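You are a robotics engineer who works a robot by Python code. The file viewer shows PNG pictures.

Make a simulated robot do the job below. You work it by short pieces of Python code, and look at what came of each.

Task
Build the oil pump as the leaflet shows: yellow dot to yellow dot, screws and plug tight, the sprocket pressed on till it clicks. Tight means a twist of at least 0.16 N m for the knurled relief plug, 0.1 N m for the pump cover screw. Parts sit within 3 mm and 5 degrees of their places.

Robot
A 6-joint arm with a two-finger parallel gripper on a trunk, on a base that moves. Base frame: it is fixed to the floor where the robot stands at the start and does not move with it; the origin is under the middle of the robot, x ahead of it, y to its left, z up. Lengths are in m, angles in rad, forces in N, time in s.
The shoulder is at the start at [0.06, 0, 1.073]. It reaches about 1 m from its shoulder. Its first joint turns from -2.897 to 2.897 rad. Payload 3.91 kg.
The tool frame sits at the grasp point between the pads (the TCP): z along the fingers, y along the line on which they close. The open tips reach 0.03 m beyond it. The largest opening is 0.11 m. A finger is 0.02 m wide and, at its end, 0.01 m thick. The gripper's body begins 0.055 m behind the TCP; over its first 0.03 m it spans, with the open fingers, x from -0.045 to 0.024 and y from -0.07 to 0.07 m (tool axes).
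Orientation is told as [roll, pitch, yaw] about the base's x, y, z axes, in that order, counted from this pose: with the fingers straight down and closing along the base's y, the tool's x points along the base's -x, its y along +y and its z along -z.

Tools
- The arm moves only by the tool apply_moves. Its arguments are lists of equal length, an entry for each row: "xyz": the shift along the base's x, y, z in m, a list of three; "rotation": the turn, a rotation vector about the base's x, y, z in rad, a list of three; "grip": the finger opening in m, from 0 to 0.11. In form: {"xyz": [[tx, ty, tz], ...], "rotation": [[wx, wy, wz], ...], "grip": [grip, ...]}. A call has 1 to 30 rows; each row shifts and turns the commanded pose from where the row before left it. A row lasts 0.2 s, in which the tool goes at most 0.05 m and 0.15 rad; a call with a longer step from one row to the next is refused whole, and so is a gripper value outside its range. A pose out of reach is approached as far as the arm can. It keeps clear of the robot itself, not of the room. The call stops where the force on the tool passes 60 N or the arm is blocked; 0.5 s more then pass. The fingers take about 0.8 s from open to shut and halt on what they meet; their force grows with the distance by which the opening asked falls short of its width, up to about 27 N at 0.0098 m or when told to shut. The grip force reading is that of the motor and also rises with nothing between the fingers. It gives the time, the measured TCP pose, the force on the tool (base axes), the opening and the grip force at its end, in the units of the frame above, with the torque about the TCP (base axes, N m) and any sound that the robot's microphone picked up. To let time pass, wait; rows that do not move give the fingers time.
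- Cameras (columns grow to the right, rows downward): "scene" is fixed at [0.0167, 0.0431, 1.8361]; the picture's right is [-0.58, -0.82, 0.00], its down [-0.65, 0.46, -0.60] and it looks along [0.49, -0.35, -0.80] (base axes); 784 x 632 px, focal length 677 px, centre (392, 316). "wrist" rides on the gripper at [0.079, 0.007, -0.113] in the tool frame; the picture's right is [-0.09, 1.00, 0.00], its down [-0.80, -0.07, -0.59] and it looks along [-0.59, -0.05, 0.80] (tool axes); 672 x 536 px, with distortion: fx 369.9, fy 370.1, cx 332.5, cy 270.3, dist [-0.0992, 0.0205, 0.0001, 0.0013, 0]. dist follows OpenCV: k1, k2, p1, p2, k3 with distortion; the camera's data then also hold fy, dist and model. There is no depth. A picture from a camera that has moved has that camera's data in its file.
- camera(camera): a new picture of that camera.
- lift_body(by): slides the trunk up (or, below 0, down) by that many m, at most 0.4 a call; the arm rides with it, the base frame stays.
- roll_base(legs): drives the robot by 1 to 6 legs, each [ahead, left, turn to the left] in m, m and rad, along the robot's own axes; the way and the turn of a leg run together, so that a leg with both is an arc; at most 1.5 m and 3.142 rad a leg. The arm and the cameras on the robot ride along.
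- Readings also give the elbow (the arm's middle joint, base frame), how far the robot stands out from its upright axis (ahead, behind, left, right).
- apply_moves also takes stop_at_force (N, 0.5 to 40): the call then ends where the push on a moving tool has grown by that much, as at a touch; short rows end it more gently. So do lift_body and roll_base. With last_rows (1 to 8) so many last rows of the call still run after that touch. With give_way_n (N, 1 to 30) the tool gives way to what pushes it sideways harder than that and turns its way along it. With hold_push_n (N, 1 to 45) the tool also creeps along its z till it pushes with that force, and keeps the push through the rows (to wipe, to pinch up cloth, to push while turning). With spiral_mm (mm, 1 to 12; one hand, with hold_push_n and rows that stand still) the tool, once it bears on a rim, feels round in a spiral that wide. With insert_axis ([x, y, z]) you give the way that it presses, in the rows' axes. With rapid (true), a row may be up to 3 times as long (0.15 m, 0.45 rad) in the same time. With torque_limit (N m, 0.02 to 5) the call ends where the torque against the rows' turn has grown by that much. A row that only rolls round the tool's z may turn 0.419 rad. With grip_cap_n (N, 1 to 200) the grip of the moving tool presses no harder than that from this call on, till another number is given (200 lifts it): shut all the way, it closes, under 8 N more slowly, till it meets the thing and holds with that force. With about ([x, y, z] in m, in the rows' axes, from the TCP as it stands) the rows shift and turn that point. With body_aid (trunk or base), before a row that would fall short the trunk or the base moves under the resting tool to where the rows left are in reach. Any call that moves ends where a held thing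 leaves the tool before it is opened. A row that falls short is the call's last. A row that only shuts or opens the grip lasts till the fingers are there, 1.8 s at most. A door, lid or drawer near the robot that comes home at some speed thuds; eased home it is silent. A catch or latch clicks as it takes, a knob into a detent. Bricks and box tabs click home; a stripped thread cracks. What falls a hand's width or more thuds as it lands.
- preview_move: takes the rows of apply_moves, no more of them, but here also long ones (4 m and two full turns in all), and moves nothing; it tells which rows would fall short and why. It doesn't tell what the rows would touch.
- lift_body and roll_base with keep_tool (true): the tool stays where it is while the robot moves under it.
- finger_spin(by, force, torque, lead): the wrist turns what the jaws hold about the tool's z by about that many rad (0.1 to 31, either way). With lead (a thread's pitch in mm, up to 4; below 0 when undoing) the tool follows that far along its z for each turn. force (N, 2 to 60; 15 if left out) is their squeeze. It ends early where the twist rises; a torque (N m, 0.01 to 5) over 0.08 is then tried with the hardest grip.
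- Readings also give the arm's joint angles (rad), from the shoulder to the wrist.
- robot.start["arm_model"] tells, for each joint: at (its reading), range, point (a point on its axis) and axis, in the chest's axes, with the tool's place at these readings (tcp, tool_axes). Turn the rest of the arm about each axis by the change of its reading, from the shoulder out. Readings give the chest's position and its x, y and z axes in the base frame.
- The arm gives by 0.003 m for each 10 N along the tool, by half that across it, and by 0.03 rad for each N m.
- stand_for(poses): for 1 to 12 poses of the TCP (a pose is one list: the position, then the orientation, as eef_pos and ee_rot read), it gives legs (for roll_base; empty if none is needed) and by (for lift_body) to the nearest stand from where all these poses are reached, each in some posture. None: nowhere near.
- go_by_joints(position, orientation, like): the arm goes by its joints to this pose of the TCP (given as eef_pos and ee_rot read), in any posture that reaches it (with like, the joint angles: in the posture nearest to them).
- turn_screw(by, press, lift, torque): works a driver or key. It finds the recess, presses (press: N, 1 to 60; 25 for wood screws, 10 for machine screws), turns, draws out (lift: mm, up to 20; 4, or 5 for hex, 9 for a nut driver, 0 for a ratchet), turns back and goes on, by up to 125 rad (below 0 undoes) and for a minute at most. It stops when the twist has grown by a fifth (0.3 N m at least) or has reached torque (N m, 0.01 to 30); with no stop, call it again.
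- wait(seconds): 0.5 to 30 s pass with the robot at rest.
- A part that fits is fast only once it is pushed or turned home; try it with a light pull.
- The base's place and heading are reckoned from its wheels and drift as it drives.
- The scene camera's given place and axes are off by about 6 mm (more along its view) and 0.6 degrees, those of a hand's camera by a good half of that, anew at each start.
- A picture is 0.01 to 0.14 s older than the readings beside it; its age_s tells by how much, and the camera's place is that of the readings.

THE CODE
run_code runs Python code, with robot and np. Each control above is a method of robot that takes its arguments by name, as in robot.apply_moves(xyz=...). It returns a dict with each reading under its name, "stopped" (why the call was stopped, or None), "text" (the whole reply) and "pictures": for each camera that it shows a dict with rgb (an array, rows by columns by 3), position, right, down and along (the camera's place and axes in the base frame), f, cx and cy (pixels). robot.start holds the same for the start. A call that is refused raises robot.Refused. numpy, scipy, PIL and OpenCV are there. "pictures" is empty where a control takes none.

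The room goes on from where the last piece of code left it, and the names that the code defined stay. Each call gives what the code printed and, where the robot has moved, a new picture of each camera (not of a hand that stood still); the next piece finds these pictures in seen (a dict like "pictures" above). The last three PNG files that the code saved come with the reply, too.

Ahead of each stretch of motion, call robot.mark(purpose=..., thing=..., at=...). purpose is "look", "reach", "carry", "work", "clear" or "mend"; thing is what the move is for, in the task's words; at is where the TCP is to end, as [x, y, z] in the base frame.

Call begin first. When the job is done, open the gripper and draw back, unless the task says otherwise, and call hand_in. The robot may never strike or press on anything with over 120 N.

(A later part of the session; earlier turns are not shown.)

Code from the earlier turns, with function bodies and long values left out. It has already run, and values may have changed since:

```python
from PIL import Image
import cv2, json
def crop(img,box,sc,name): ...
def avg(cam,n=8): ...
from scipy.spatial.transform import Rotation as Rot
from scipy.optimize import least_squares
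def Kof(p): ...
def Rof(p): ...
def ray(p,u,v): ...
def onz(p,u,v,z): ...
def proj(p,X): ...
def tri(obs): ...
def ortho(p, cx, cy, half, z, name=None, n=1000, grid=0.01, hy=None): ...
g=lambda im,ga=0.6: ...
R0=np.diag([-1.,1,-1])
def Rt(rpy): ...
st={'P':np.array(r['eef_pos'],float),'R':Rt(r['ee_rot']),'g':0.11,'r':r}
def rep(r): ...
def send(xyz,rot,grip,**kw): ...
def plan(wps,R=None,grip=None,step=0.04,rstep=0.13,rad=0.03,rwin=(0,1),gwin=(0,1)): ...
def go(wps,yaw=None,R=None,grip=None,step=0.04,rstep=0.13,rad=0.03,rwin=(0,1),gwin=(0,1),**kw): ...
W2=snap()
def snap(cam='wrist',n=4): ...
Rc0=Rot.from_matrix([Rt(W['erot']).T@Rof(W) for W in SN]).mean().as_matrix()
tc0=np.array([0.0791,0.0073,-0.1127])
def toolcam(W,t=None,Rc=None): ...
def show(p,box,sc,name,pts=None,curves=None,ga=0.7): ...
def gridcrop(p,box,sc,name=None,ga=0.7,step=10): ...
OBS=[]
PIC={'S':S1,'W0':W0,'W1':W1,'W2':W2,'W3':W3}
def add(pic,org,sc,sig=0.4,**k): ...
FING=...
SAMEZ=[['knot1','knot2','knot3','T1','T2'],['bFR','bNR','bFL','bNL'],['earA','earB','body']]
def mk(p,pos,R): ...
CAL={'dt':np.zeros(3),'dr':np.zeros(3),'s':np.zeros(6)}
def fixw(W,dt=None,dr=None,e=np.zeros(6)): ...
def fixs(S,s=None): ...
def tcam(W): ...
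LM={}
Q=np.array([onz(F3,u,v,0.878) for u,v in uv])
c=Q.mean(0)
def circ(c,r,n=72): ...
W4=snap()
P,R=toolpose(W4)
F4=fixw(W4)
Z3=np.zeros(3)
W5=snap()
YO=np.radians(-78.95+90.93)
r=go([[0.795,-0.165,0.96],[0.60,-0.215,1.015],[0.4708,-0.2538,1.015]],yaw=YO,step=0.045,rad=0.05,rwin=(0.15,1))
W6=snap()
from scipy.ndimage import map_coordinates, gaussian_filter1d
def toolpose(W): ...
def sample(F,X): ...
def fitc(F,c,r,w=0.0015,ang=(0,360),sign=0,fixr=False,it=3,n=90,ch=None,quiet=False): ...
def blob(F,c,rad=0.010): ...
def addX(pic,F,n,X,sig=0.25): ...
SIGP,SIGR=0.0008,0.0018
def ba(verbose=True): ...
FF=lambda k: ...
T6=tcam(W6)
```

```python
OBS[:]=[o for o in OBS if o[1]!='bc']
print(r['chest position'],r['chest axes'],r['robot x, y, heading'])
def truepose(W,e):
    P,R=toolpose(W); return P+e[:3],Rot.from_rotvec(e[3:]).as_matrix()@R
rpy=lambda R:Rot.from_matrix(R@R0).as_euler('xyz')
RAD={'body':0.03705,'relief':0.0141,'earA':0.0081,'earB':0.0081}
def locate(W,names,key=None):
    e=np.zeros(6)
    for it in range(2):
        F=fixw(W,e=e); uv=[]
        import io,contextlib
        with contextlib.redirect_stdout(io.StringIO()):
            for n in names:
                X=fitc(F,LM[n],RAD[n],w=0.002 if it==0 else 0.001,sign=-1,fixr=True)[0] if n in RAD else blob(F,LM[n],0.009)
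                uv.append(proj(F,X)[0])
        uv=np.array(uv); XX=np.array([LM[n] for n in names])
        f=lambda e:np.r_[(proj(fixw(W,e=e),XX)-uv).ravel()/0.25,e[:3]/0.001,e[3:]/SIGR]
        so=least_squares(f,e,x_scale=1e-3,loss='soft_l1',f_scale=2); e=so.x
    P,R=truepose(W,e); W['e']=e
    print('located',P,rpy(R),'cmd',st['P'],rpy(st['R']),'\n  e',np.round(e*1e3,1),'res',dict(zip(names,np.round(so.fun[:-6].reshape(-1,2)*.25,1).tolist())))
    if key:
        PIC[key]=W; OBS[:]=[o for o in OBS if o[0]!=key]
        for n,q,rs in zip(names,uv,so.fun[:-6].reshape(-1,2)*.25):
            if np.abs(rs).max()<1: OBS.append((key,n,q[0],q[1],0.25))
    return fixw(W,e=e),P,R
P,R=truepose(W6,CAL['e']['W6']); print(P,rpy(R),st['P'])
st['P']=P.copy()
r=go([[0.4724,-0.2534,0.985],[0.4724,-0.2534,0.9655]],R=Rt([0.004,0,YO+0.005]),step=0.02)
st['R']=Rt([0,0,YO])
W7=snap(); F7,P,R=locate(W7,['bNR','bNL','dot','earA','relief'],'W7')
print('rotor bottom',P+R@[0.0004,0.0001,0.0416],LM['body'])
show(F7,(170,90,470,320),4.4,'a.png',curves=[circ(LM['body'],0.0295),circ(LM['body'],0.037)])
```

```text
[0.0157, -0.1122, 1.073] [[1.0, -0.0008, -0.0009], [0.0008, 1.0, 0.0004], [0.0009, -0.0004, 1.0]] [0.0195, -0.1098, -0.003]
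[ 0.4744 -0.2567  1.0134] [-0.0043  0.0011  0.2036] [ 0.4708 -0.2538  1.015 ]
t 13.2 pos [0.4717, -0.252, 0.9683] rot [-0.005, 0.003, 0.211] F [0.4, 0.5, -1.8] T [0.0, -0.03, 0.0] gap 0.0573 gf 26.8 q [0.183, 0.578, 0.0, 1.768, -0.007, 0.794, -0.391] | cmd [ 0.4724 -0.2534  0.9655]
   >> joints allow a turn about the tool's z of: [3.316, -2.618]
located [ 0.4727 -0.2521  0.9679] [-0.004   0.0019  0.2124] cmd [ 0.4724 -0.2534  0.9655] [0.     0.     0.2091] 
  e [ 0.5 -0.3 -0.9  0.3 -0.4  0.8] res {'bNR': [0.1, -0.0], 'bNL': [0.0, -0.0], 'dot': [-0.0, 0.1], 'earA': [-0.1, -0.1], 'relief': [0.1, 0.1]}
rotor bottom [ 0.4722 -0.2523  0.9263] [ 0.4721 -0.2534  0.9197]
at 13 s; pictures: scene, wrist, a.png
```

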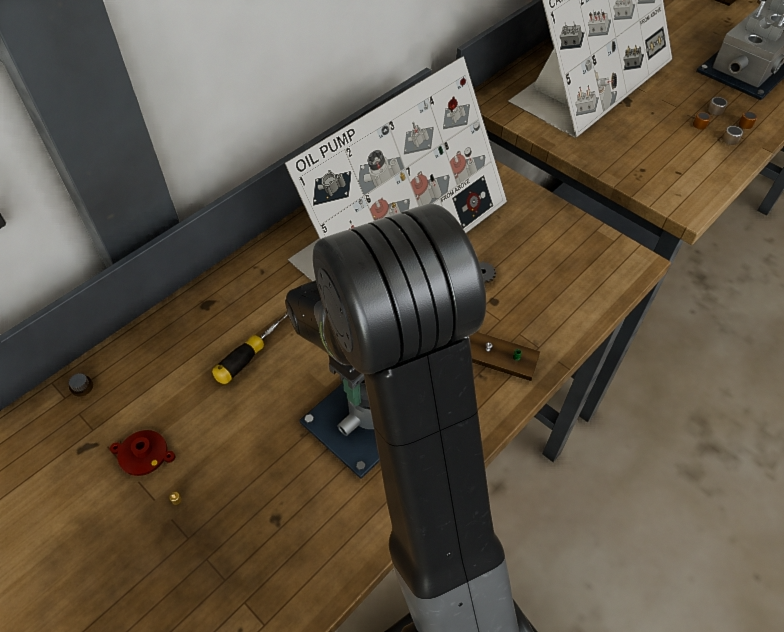

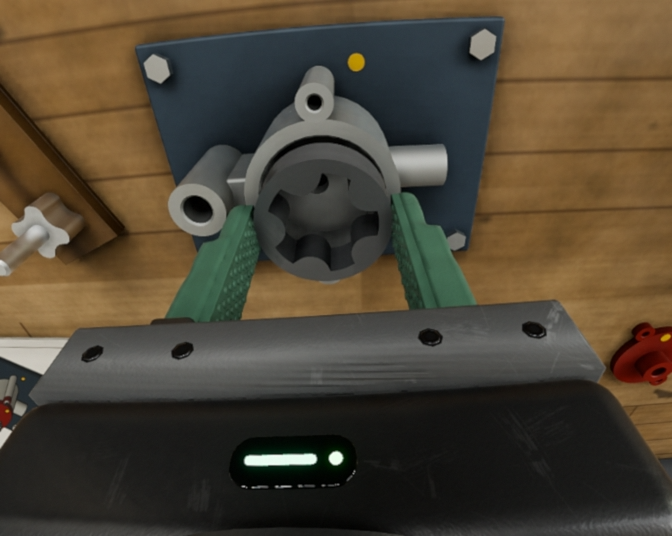

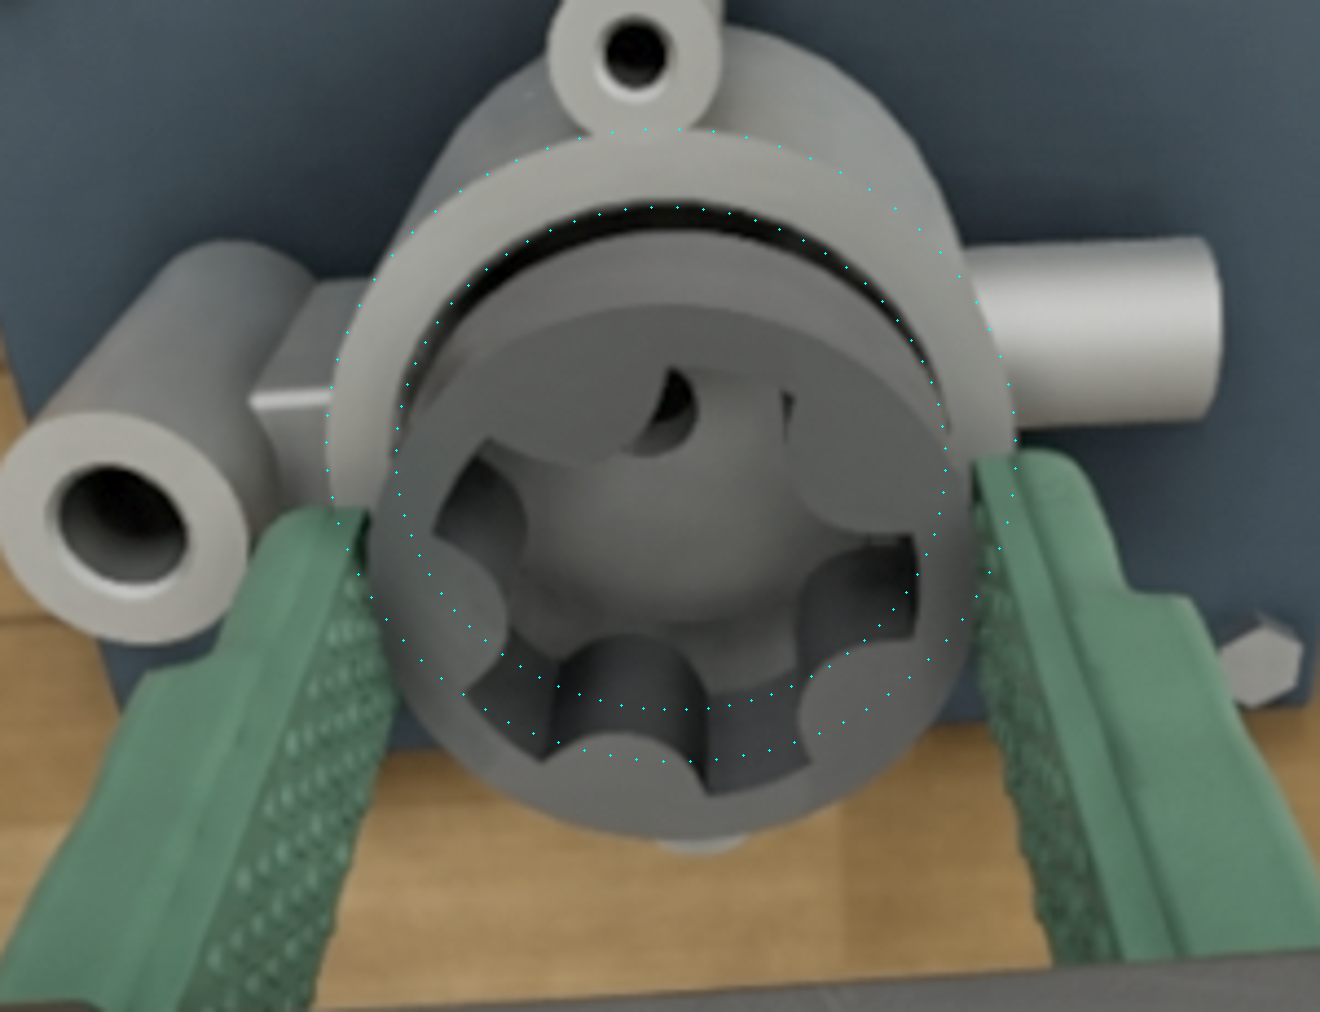

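```python
st['P']=P.copy()
r=send([[0,-0.0012,-0.003],[0,0,-0.002]],[Z3,Z3],[0,0])
W8=snap(); F8,P,R=locate(W8,['bNR','bNL','dot','earA','relief'])
err=LM['body']-(P+R@[0.0004,0.0001,0.0416]); print('err',err)
st['P']=P.copy()
if np.linalg.norm(err[:2])<0.001:
    r=go([P+[err[0],err[1],-0.001],[P[0]+err[0],P[1]+err[1],0.9515]],step=0.004,rad=0.001,stop_at_force=6)
    W9=snap(); F9,P,R=locate(W9,['bNR','bNL','dot','earA','relief'])
    show(F9,(170,90,470,320),4.4,'a.png')
```

```text
t 14.0 pos [0.4699, -0.252, 0.9624] rot [-0.005, 0.003, 0.211] F [0.6, -0.2, -2.6] T [-0.04, 0.0, 0.02] gap 0.0573 gf 27.3 q [0.182, 0.585, 0.0, 1.775, -0.007, 0.778, -0.389] | cmd [ 0.4727 -0.2533  0.9629]
   >> joints allow a turn about the tool's z of: [3.316, -2.618]
located [ 0.4715 -0.2515  0.9629] [-0.0034  0.0015  0.2128] cmd [ 0.4727 -0.2533  0.9629] [0.     0.     0.2091] 
  e [ 0.6  0.2 -0.4 -0.  -0.3  0.2] res {'bNR': [0.0, -0.1], 'bNL': [-0.0, -0.0], 'dot': [0.0, 0.1], 'earA': [-0.1, -0.1], 'relief': [0.1, 0.1]}
err [ 0.0011 -0.0017 -0.0016]
at 14 s; pictures: scene, wrist
```

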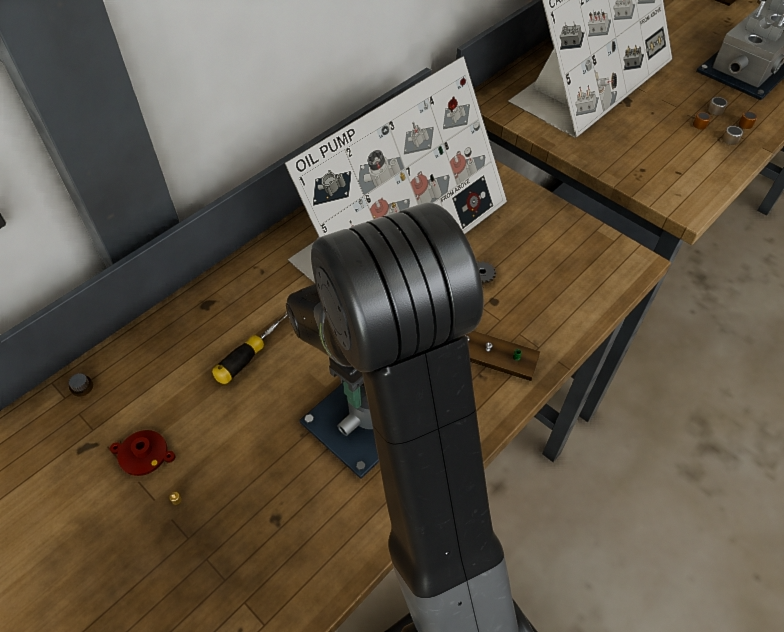

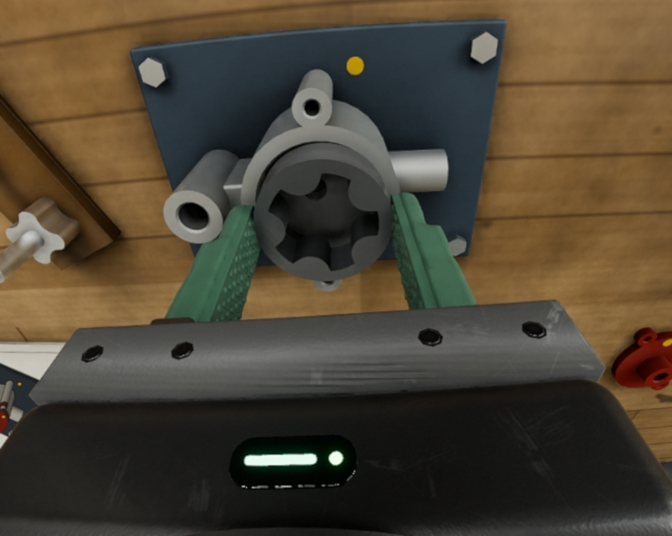

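```python
st['P']=np.array([0.4702,-0.2509,0.9621])
r=send([[0.0017,-0.0020,0],Z3],[Z3,Z3],[0,0])
W8=snap(); F8,P,R=locate(W8,['bNR','bNL','dot','earA','relief'])
err=LM['body']-(P+R@[0.0004,0.0001,0.0416]); print('err',err)
if np.linalg.norm(err[:2])<0.001:
    r=go([[st['P'][0],st['P'][1],0.951]],step=0.004,stop_at_force=6)
    W9=snap(); F9,P,R=locate(W9,['bNR','bNL','dot','earA','relief'])
    show(F9,(170,90,470,320),4.4,'a.png')
```

```text
t 14.8 pos [0.4733, -0.2537, 0.9628] rot [-0.005, 0.003, 0.211] F [0.3, 0.1, -1.8] T [0.02, 0.04, 0.01] gap 0.0573 gf 27.0 q [0.187, 0.588, 0.0, 1.768, -0.007, 0.784, -0.394] | cmd [ 0.4719 -0.2529  0.9621]
   >> joints allow a turn about the tool's z of: [3.316, -2.618]
located [ 0.4735 -0.2537  0.9632] [-0.0039  0.002   0.2123] cmd [ 0.4719 -0.2529  0.9621] [0.     0.     0.2091] 
  e [-0.2 -0.3 -0.4  0.3 -0.3  0.4] res {'bNR': [0.0, -0.1], 'bNL': [0.0, -0.1], 'dot': [0.0, 0.2], 'earA': [-0.1, -0.1], 'relief': [0.1, 0.1]}
err [-0.0009  0.0005 -0.0019]
at 15 s; pictures: scene, wrist
```

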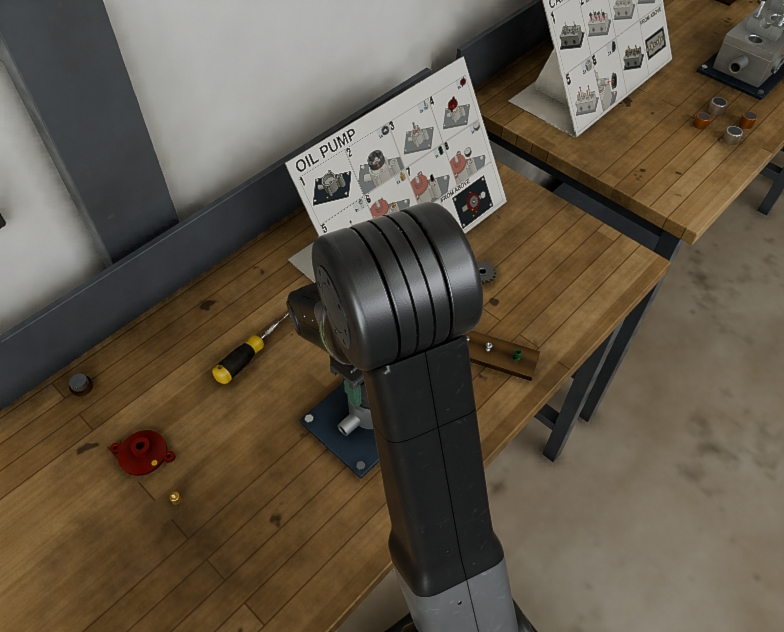

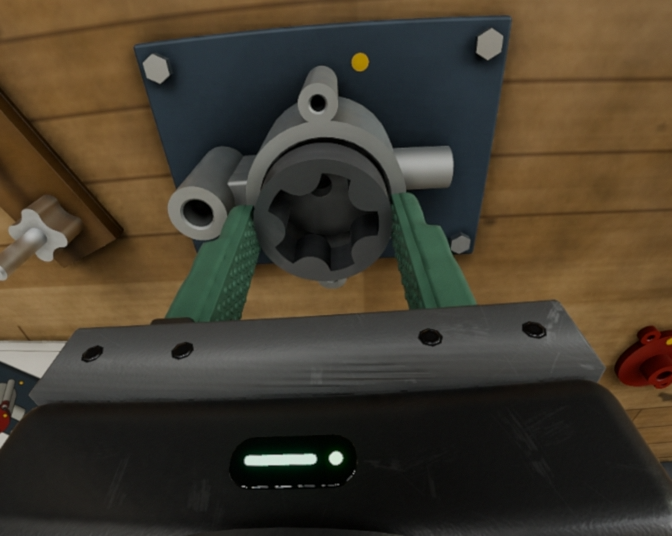

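```python
Wx=dict(seen['wrist'],epos=W8['epos'],erot=W8['erot']); _,P,R=locate(Wx,['bNR','bNL','dot','earA','relief'])
err=LM['body']-(P+R@[0.0004,0.0001,0.0416]); print('err',err)
st['P']=P.copy(); dz=(0.9512-P[2]+0.001)/4
r=send([[err[0],err[1],-0.001]]+[[0,0,dz]]*4,[Z3]*5,[0]*5,stop_at_force=6)
W9=snap(); F9,P,R=locate(W9,['bNR','bNL','dot','earA','relief'])
show(F9,(170,90,470,320),4.4,'a.png')
```

```text
located [ 0.4735 -0.2537  0.9632] [-0.0039  0.0021  0.2123] cmd [ 0.4719 -0.2529  0.9621] [0.     0.     0.2091] 
  e [-0.1 -0.3 -0.4  0.3 -0.1  0.4] res {'bNR': [0.0, -0.1], 'bNL': [0.0, -0.0], 'dot': [0.0, 0.1], 'earA': [-0.1, -0.1], 'relief': [0.1, 0.1]}
err [-0.0009  0.0006 -0.0019]
t 16.3 pos [0.4703, -0.2536, 0.9529] rot [-0.002, 0.0, 0.212] F [0.8, -3.2, 1.4] T [0.02, -0.09, 0.05] gap 0.0573 gf 26.8 q [0.187, 0.609, 0.0, 1.778, -0.002, 0.754, -0.398] | cmd [ 0.4726 -0.2532  0.9512]
   >> joints allow a turn about the tool's z of: [3.316, -2.618]
located [ 0.4721 -0.253   0.9523] [-0.0013  0.0004  0.2125] cmd [ 0.4726 -0.2532  0.9512] [0.     0.     0.2091] 
  e [ 1.3  0.4 -0.6 -0.2 -0.4  0. ] res {'bNR': [-0.0, -0.1], 'bNL': [-0.0, -0.0], 'dot': [-0.0, 0.1], 'earA': [-0.0, -0.0], 'relief': [0.1, 0.0]}
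at 16 s; pictures: scene, wrist, a.png
```

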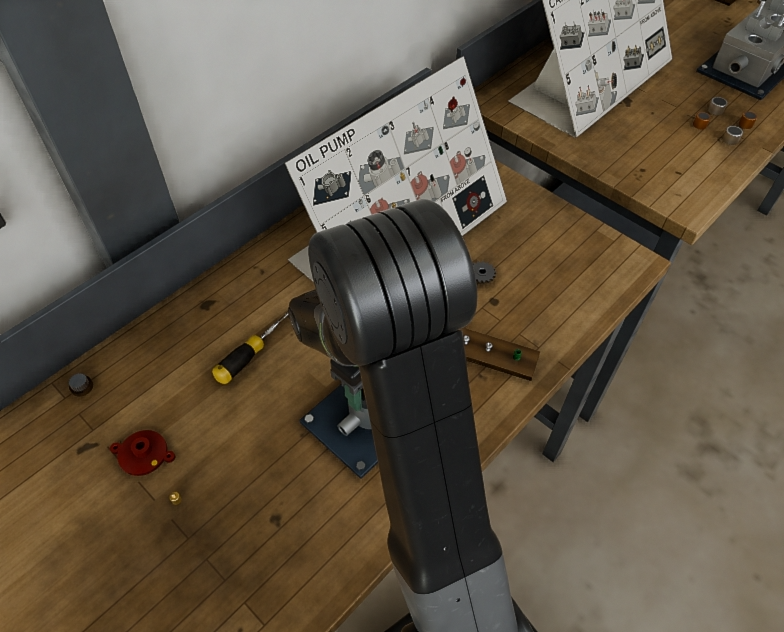

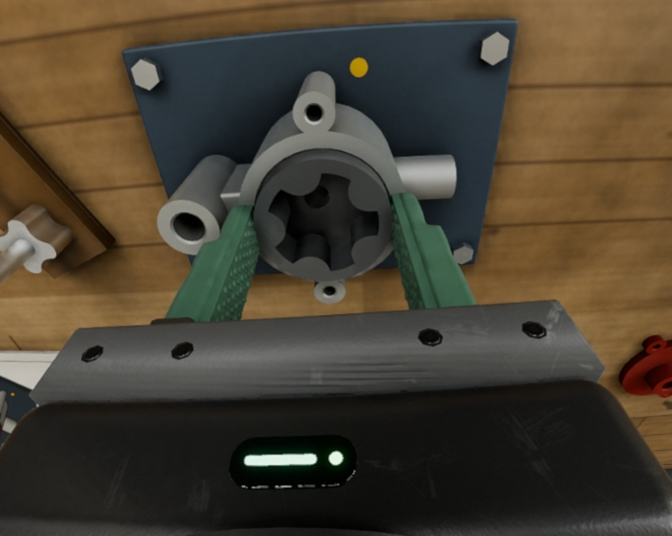

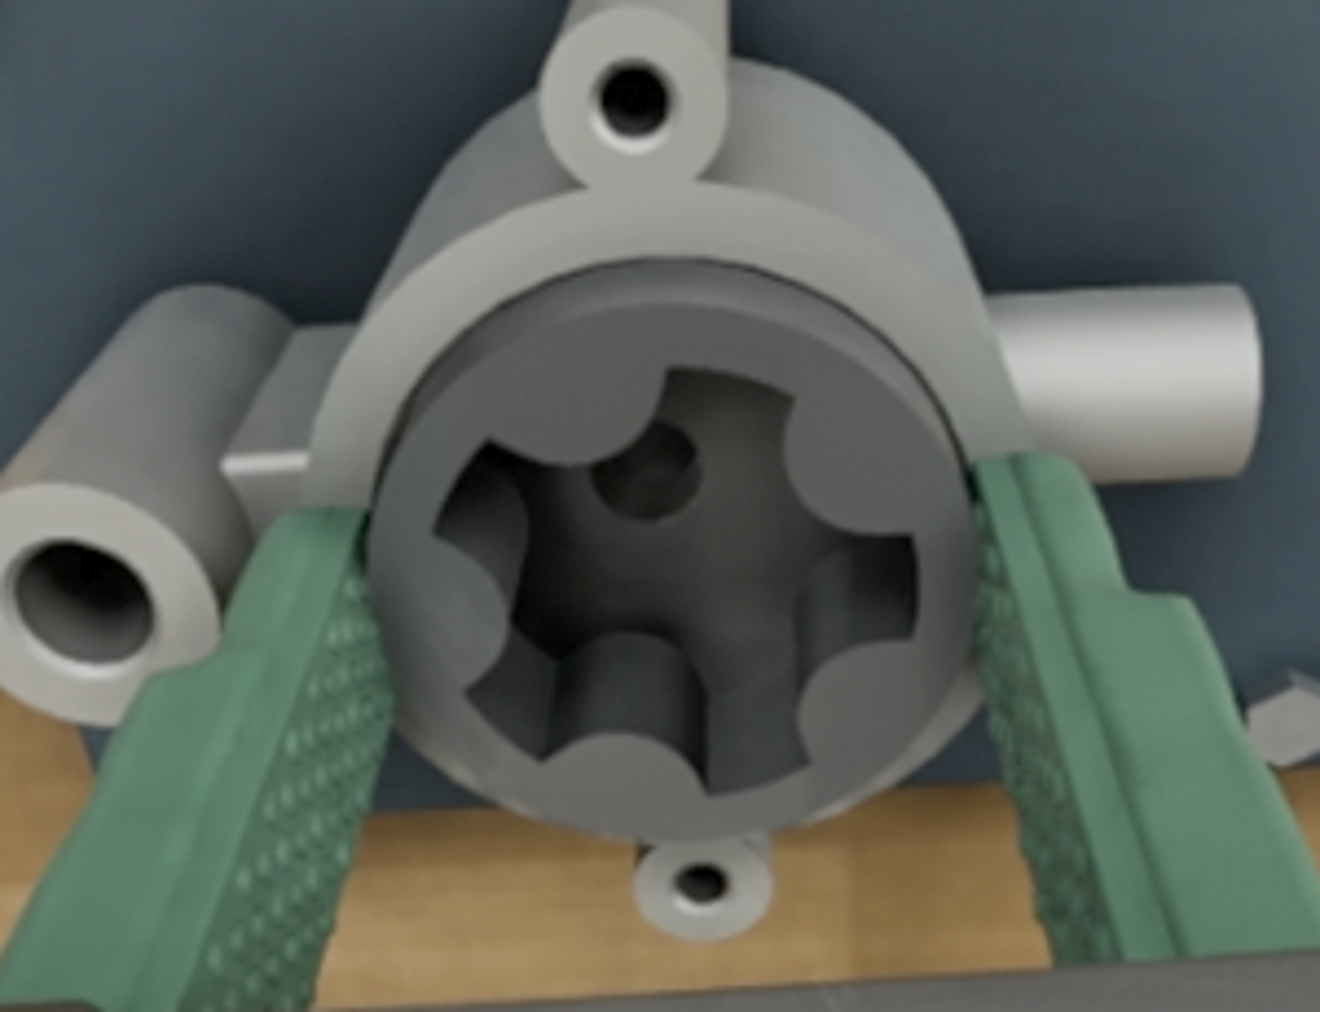

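```python
r=send([[0,-0.0004,-0.0012]],[Z3],[0])
robot.mark(purpose='clear',thing='outer rotor',at=[0.472,-0.2535,0.951])
r=send([Z3],[Z3],[0.065])
W10=snap(); F10,P,R=locate(W10,['bNR','bNL','dot','earA','earB','relief','body'],'W10')
show(F10,(170,90,470,320),4.4,'a.png',curves=[circ(LM['body'],0.029)])
F6=FF('W6'); F7=fixw(W7,e=W7['e'])
Image.fromarray(np.vstack([gridcrop(W6,(20,150,160,245),9),gridcrop(W7,(0,185,140,280),9)])).save('b.png')
gridcrop(W6,(0,300,170,420),8,'c.png')
```

```text
t 16.6 pos [0.4704, -0.2536, 0.9529] rot [-0.001, 0.002, 0.214] F [1.6, 2.1, 5.1] T [0.27, -0.08, -0.1] gap 0.0573 gf 26.8 q [0.187, 0.611, 0.0, 1.777, -0.002, 0.756, -0.4] | cmd [ 0.4726 -0.2536  0.95  ]
   >> joints allow a turn about the tool's z of: [3.316, -2.618]
t 17.8 pos [0.4705, -0.2533, 0.9533] rot [-0.001, 0.002, 0.214] F [0.2, 0.1, -1.0] T [0.03, -0.04, 0.0] gap 0.0654 gf 0.0 q [0.187, 0.609, 0.0, 1.775, -0.002, 0.759, -0.4] | cmd [ 0.4726 -0.2536  0.95  ]
   >> mean force: [0.06, -0.06, -0.49]
   >> joints allow a turn about the tool's z of: [3.316, -2.618]
located [ 0.4724 -0.2527  0.9527] [0.0009 0.0024 0.2136] cmd [ 0.4726 -0.2536  0.95  ] [0.     0.     0.2091] 
  e [ 1.4  0.4 -0.6  0.9  0.3 -0.2] res {'bNR': [0.1, -0.1], 'bNL': [0.0, -0.1], 'dot': [0.0, 0.1], 'earA': [-0.1, 0.1], 'earB': [-0.1, -0.0], 'relief': [0.0, 0.0], 'body': [0.1, -0.1]}
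at 18 s; pictures: scene, wrist, a.png, b.png, c.png
```

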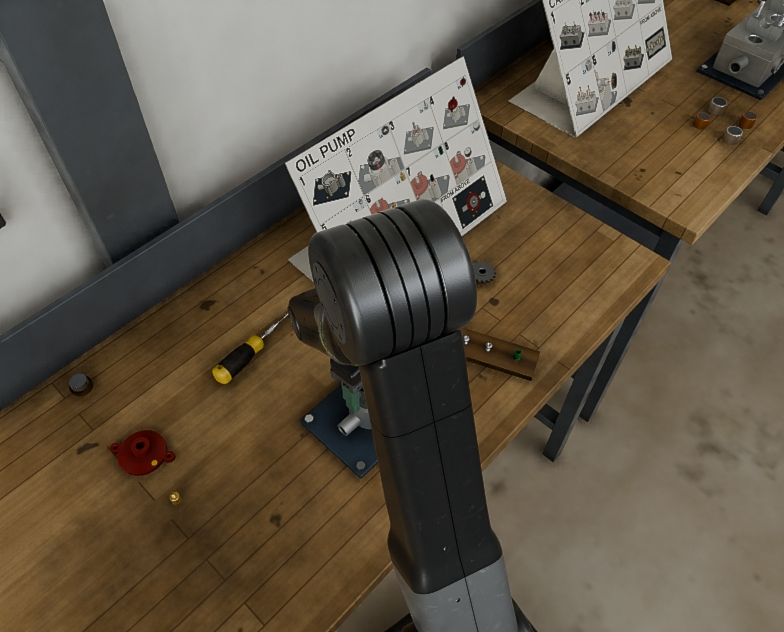

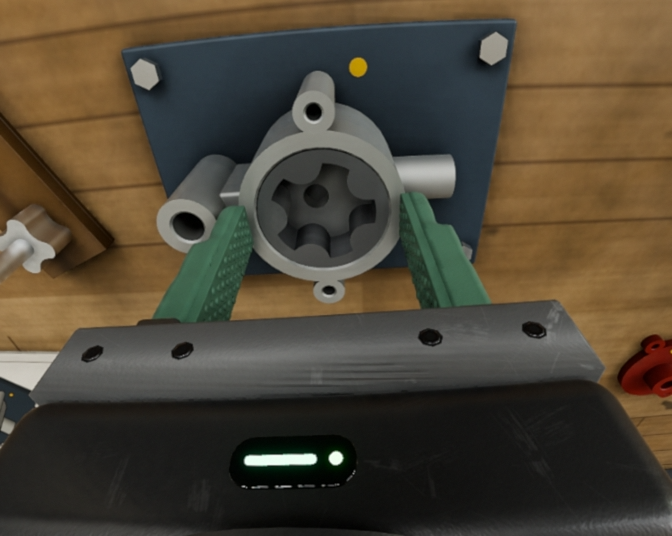

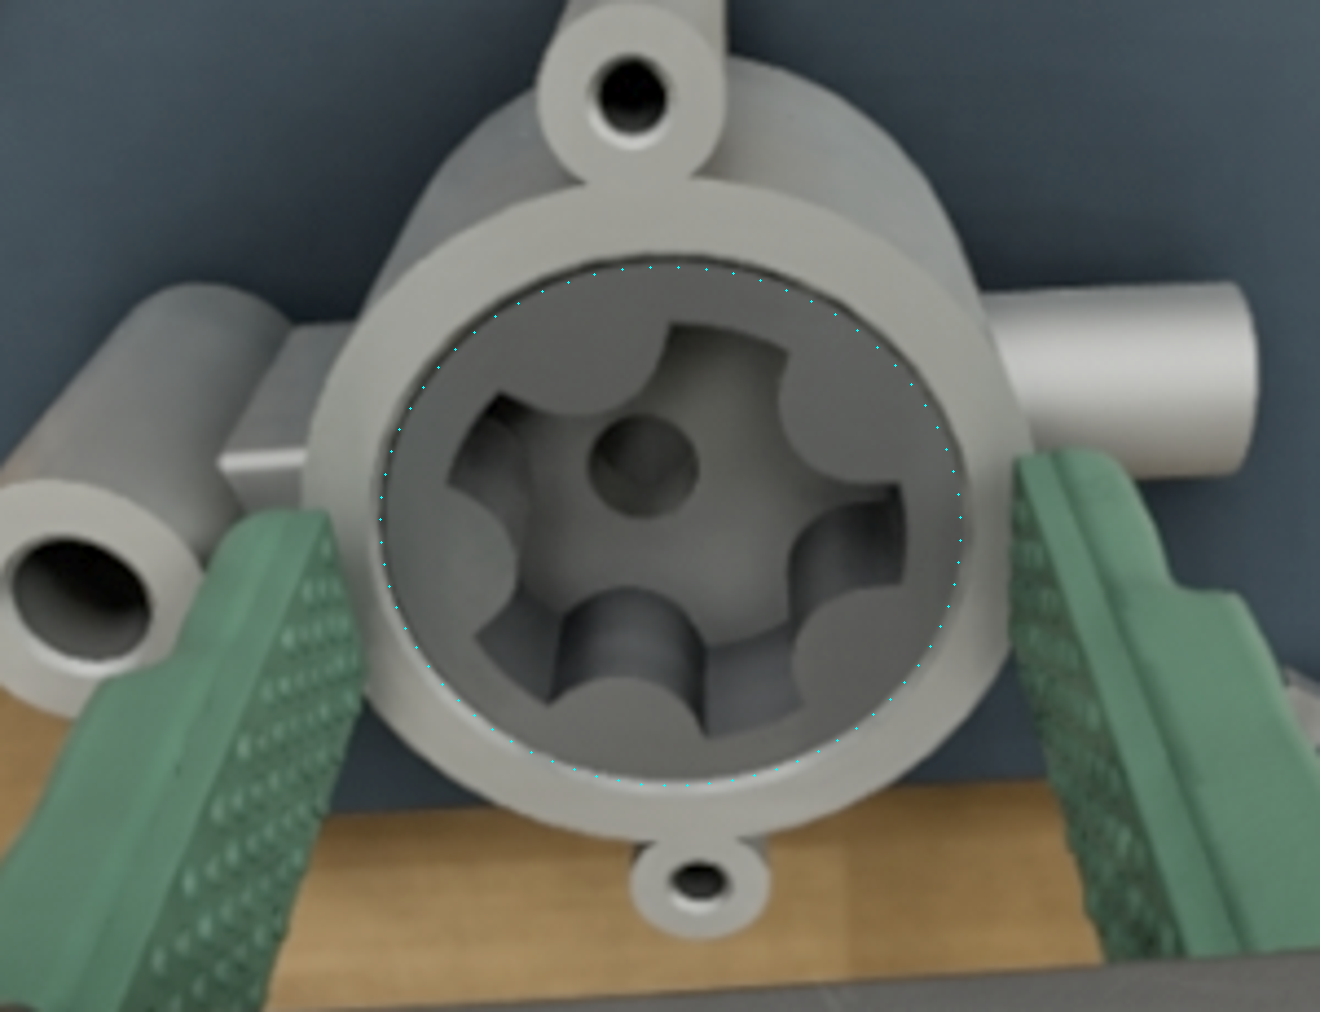

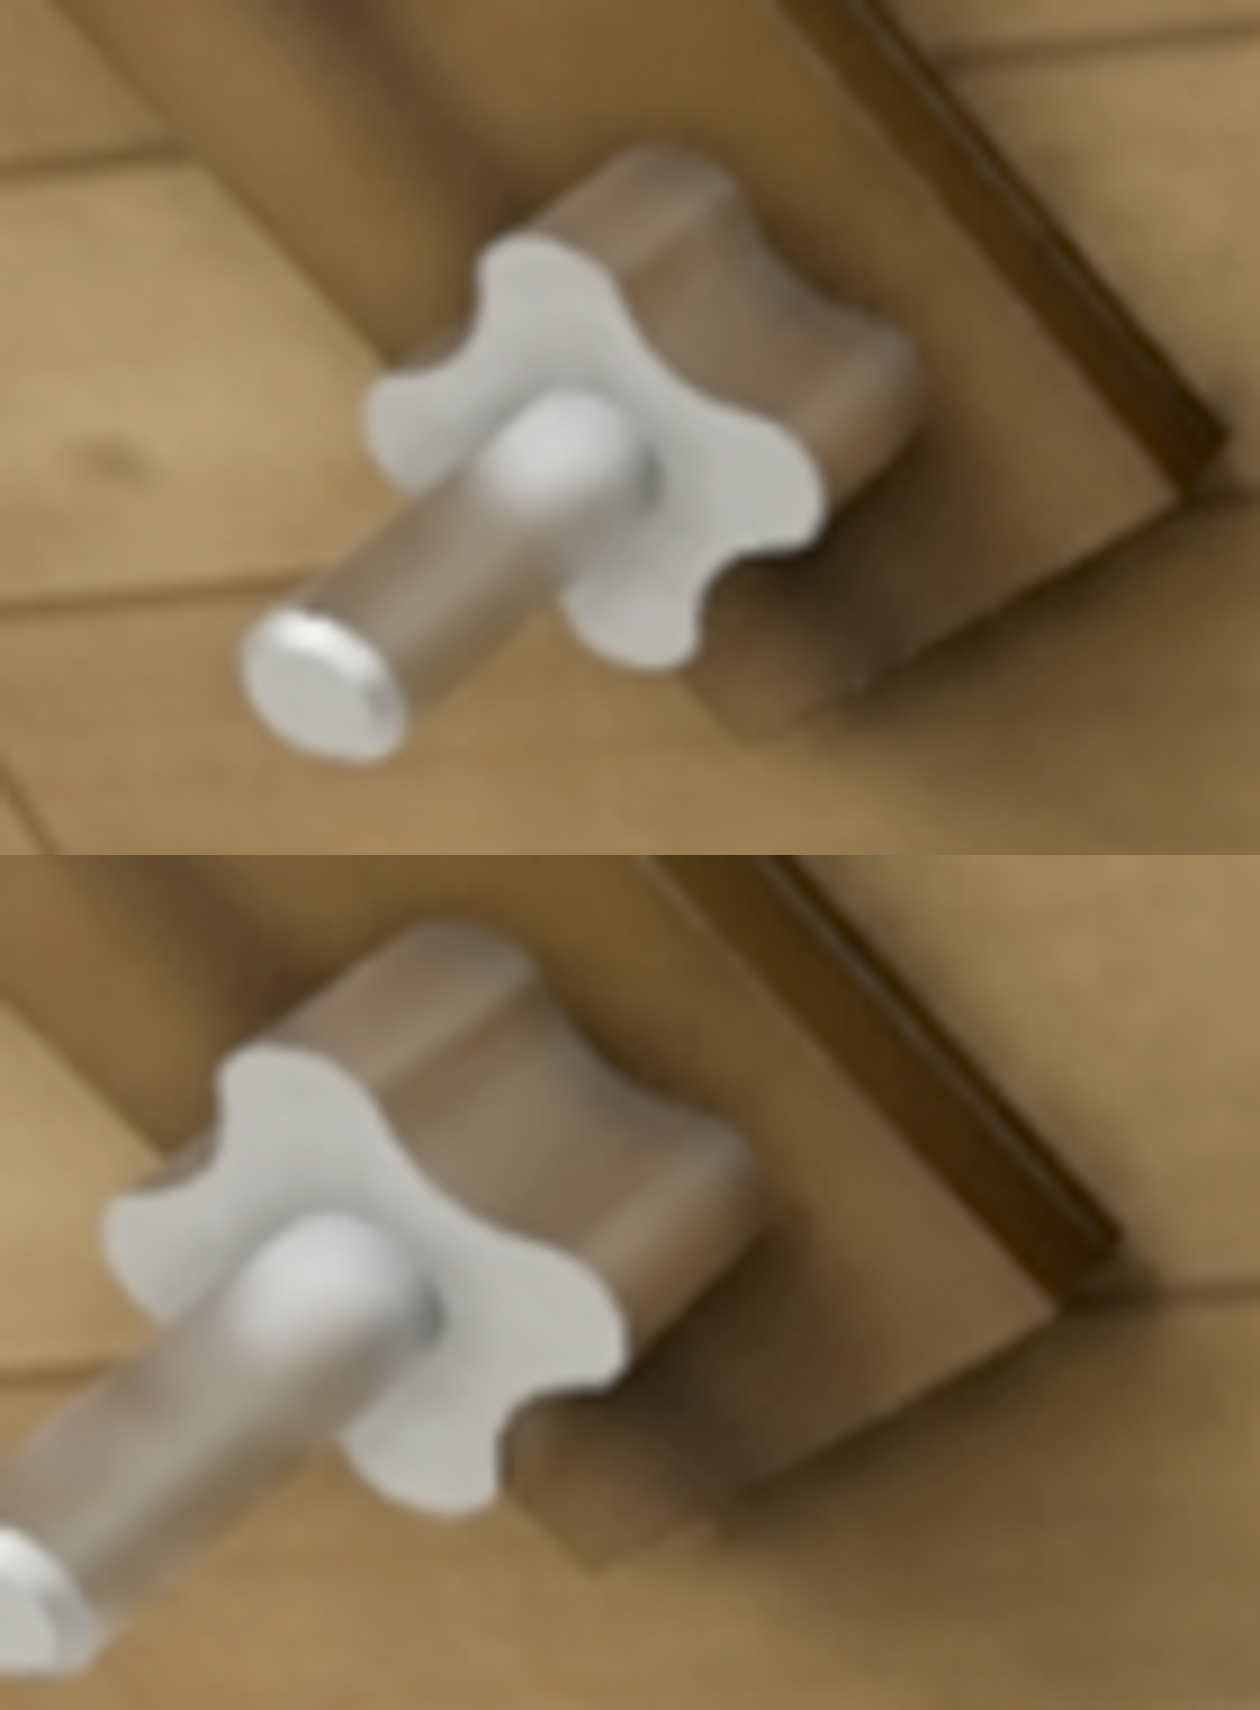

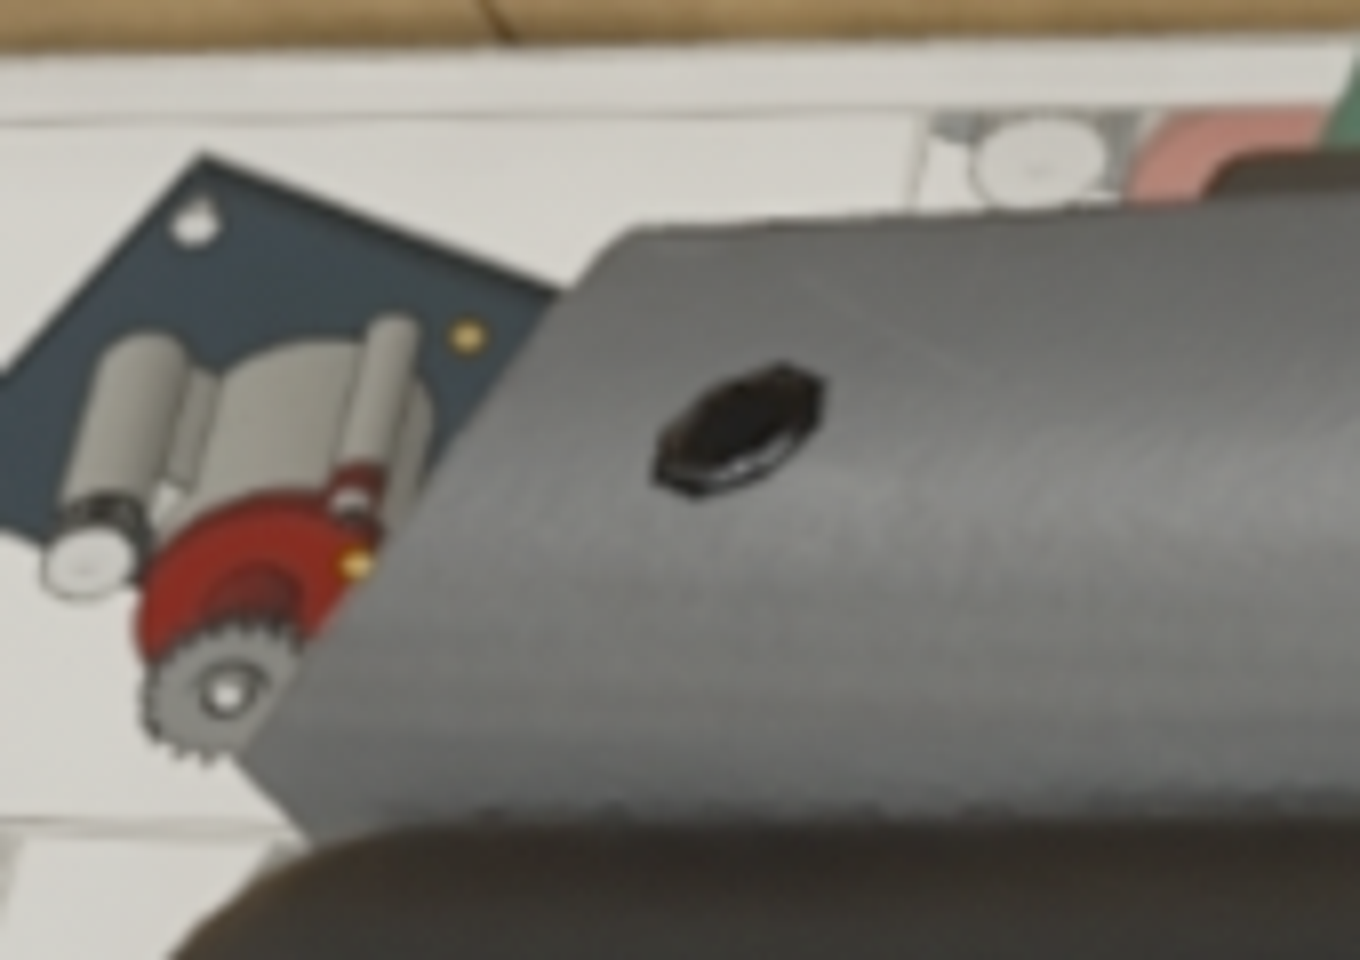

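```python
add('W6',(20,150),9,0.5,itop=(316,698),iface=(590,455),bc=(1182,497))
add('S',(410,250),9,0.4,itop=(247,565),iface=(236,686),bc=(38,815))
add('W7',(0,185),9,0.6,bc=(1057,1307-855))
add('W2',(0,0),4,0.6,bc=(1068,938))
ba()
F6=FF('W6');F7=FF('W7');F10=FF('W10')
cs=np.array([(669,322),(789,351),(901,483),(902,582),(803,706),(706,739),(549,707),(475,636),(446,484),(499,391)])/4.4+[170,90]
Q=np.array([onz(F10,u,v,LM['body'][2]-0.001) for u,v in cs]); c=Q.mean(0); print(c,np.linalg.norm(Q-c,axis=1).mean())
an=np.degrees(np.arctan2(Q[:,1]-c[1],Q[:,0]-c[0]))
cav=np.degrees(np.angle(np.mean([np.exp(5j*np.angle(np.exp(1j*np.radians(an[i]))+np.exp(1j*np.radians(an[i+1])))) for i in range(0,10,2)])))/5
print('tooth',cav-108)
X=LM['iface']
Image.fromarray(np.hstack([ortho(F,X[0],X[1],0.025,X[2],n=700) for F in (F6,F7)])).save('a.png')
```

```text
cost 16.10877379815595 scene [ 0.006  -0.0055 -0.0059 -0.0047  0.0064 -0.0061] 
dt [-0.0021  0.0035  0.0009] [0.0005 0.0005 0.0008] dr [ 0.0008 -0.0018 -0.0039] [0.0025 0.0031 0.0018] tip [-0.0001 -0.0522]
T1 [ 0.4903 -0.5438  0.8585] [0.0009 0.0014 0.0016]
bFL [ 0.5124 -0.1612  0.8736] [0.0007 0.0006 0.0012]
bFR [ 0.544  -0.3237  0.8736] [0.0008 0.0006 0.0012]
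bNL [ 0.399  -0.1831  0.8736] [0.0005 0.0006 0.0012]
bNR [ 0.4303 -0.3456  0.8736] [0.0005 0.0006 0.0012]
bc [ 0.5372 -0.3877  0.8723] [0.0013 0.0011 0.0022]
body [ 0.4715 -0.2534  0.9204] [0.0005 0.0004 0.0012]
cdot [0.5883 0.0694 0.8661] [0.0014 0.0013 0.002 ]
chole [0.6192 0.0749 0.88  ] [0.0015 0.0013 0.002 ]
dot [ 0.4168 -0.2436  0.8686] [0.0005 0.0004 0.0013]
earA [ 0.4288 -0.2616  0.9204] [0.0005 0.0004 0.0011]
earB [ 0.514  -0.2452  0.9204] [0.0007 0.0004 0.0012]
iface [ 0.5274 -0.4267  0.8929] [0.0025 0.0029 0.0045]
itop [ 0.5286 -0.4273  0.9295] [0.0019 0.0022 0.003 ]
knot1 [ 0.7329 -0.3018  0.8585] [0.0009 0.001  0.0016]
knot2 [ 0.8358 -0.254   0.8585] [0.0013 0.0009 0.0016]
knot3 [ 0.5281 -0.5642  0.8585] [0.001  0.0015 0.0016]
leafc [ 0.8336 -0.3091  0.8592] [0.0015 0.0014 0.0022]
outer [ 0.7976 -0.1654  0.8738] [0.0013 0.0008 0.0026]
plug [0.7823 0.1108 0.8844] [0.0024 0.0015 0.0026]
relief [ 0.4828 -0.3121  0.9244] [0.0006 0.0005 0.0012]
s1 [ 0.4833 -0.4587  0.8825] [0.0012 0.0018 0.0028]
s2 [ 0.45   -0.4813  0.8819] [0.0011 0.002  0.0031]
shole [ 0.472  -0.2568  0.9002] [0.0006 0.0005 0.0014]
spring [ 0.408  -0.5082  0.8891] [0.0007 0.0011 0.0015]
sprk [ 0.59   -0.5864  0.8715] [0.0022 0.0029 0.0033]
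{'S': {}, 'W0': {'cdot': [-0.0, -0.6], 'plug': [-0.4, 1.0]}, 'W2': {}, 'W3': {}, 'W6': {'cdot': [0.2, 0.6], 'bc': [-0.1, -0.5]}, 'W7': {}, 'W10': {}, 'f': [[0.0, 0.4], [0.1, 0.2], [0.0, 0.1], [0.2, 0.7], [-0.0, -0.2], [0.0, -0.5], [-0.3, -0.4], [-0.1, -0.2]]}
{'W0': [-0.9, -1.3, -0.0, -0.1, -0.9, -3.4], 'W1': [0.0, 0.0, 0.0, -0.0, -0.0, -0.0], 'W2': [-0.2, 0.0, 0.4, -0.6, 0.3, 0.1], 'W3': [0.0, -0.0, 0.1, -0.2, 0.0, 0.1], 'W6': [-0.4, 0.0, 0.3, -0.2, 0.1, 0.7], 'W7': [-0.0, -0.2, -0.5, 0.1, -0.4, 0.7], 'W10': [0.8, 0.5, -0.1, 0.6, 0.2, -0.3]}
[ 0.4715 -0.253   0.9194] 0.023430882989832306
tooth -78.57581325637055
at 18 s; pictures: a.png
```

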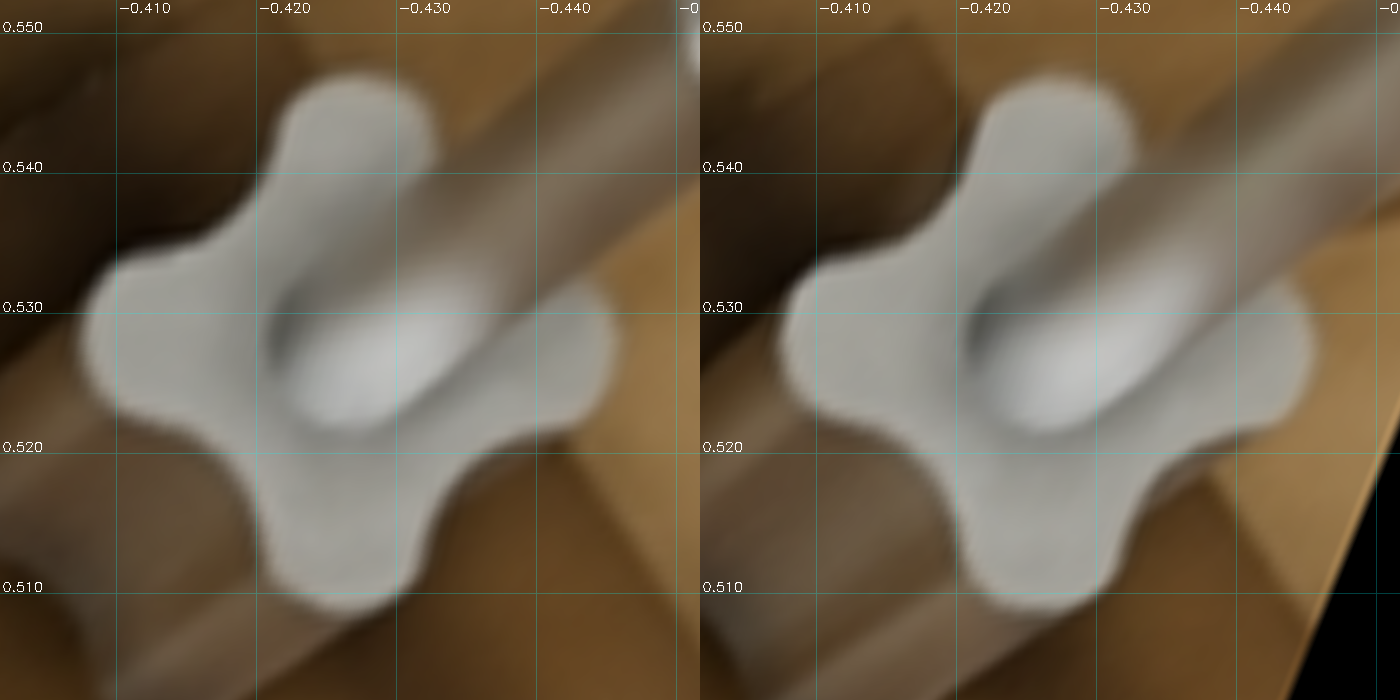

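```python
P,R=truepose(W10,CAL['e']['W10']); st['P']=P.copy()
robot.mark(purpose='reach',thing='inner rotor',at=[0.5277,-0.4266,0.935])
r=go([[P[0],P[1],0.985],[0.5277,-0.4266,0.99],[0.5277,-0.4266,0.935]],grip=0.04,step=0.035,rad=0.025,gwin=(0.2,0.7))
W11=snap(); P,R=toolpose(W11); print(P,rpy(R))
gridcrop(W11,(220,120,430,320),5.5,'a.png')
```

```text
t 20.5 pos [0.5262, -0.4294, 0.931] rot [0.001, -0.003, 0.213] F [0.2, 0.1, 0.5] T [0.02, 0.01, 0.0] gap 0.0407 gf 0.0 q [0.496, 0.85, 0.0, 1.37, 0.003, 0.92, -0.71] | cmd [ 0.5277 -0.4266  0.935 ]
   >> joints allow a turn about the tool's z of: [3.665, -2.269]
[ 0.5266 -0.4292  0.9315] [ 0.0022 -0.0039  0.213 ]
at 21 s; pictures: scene, wrist, a.png
```

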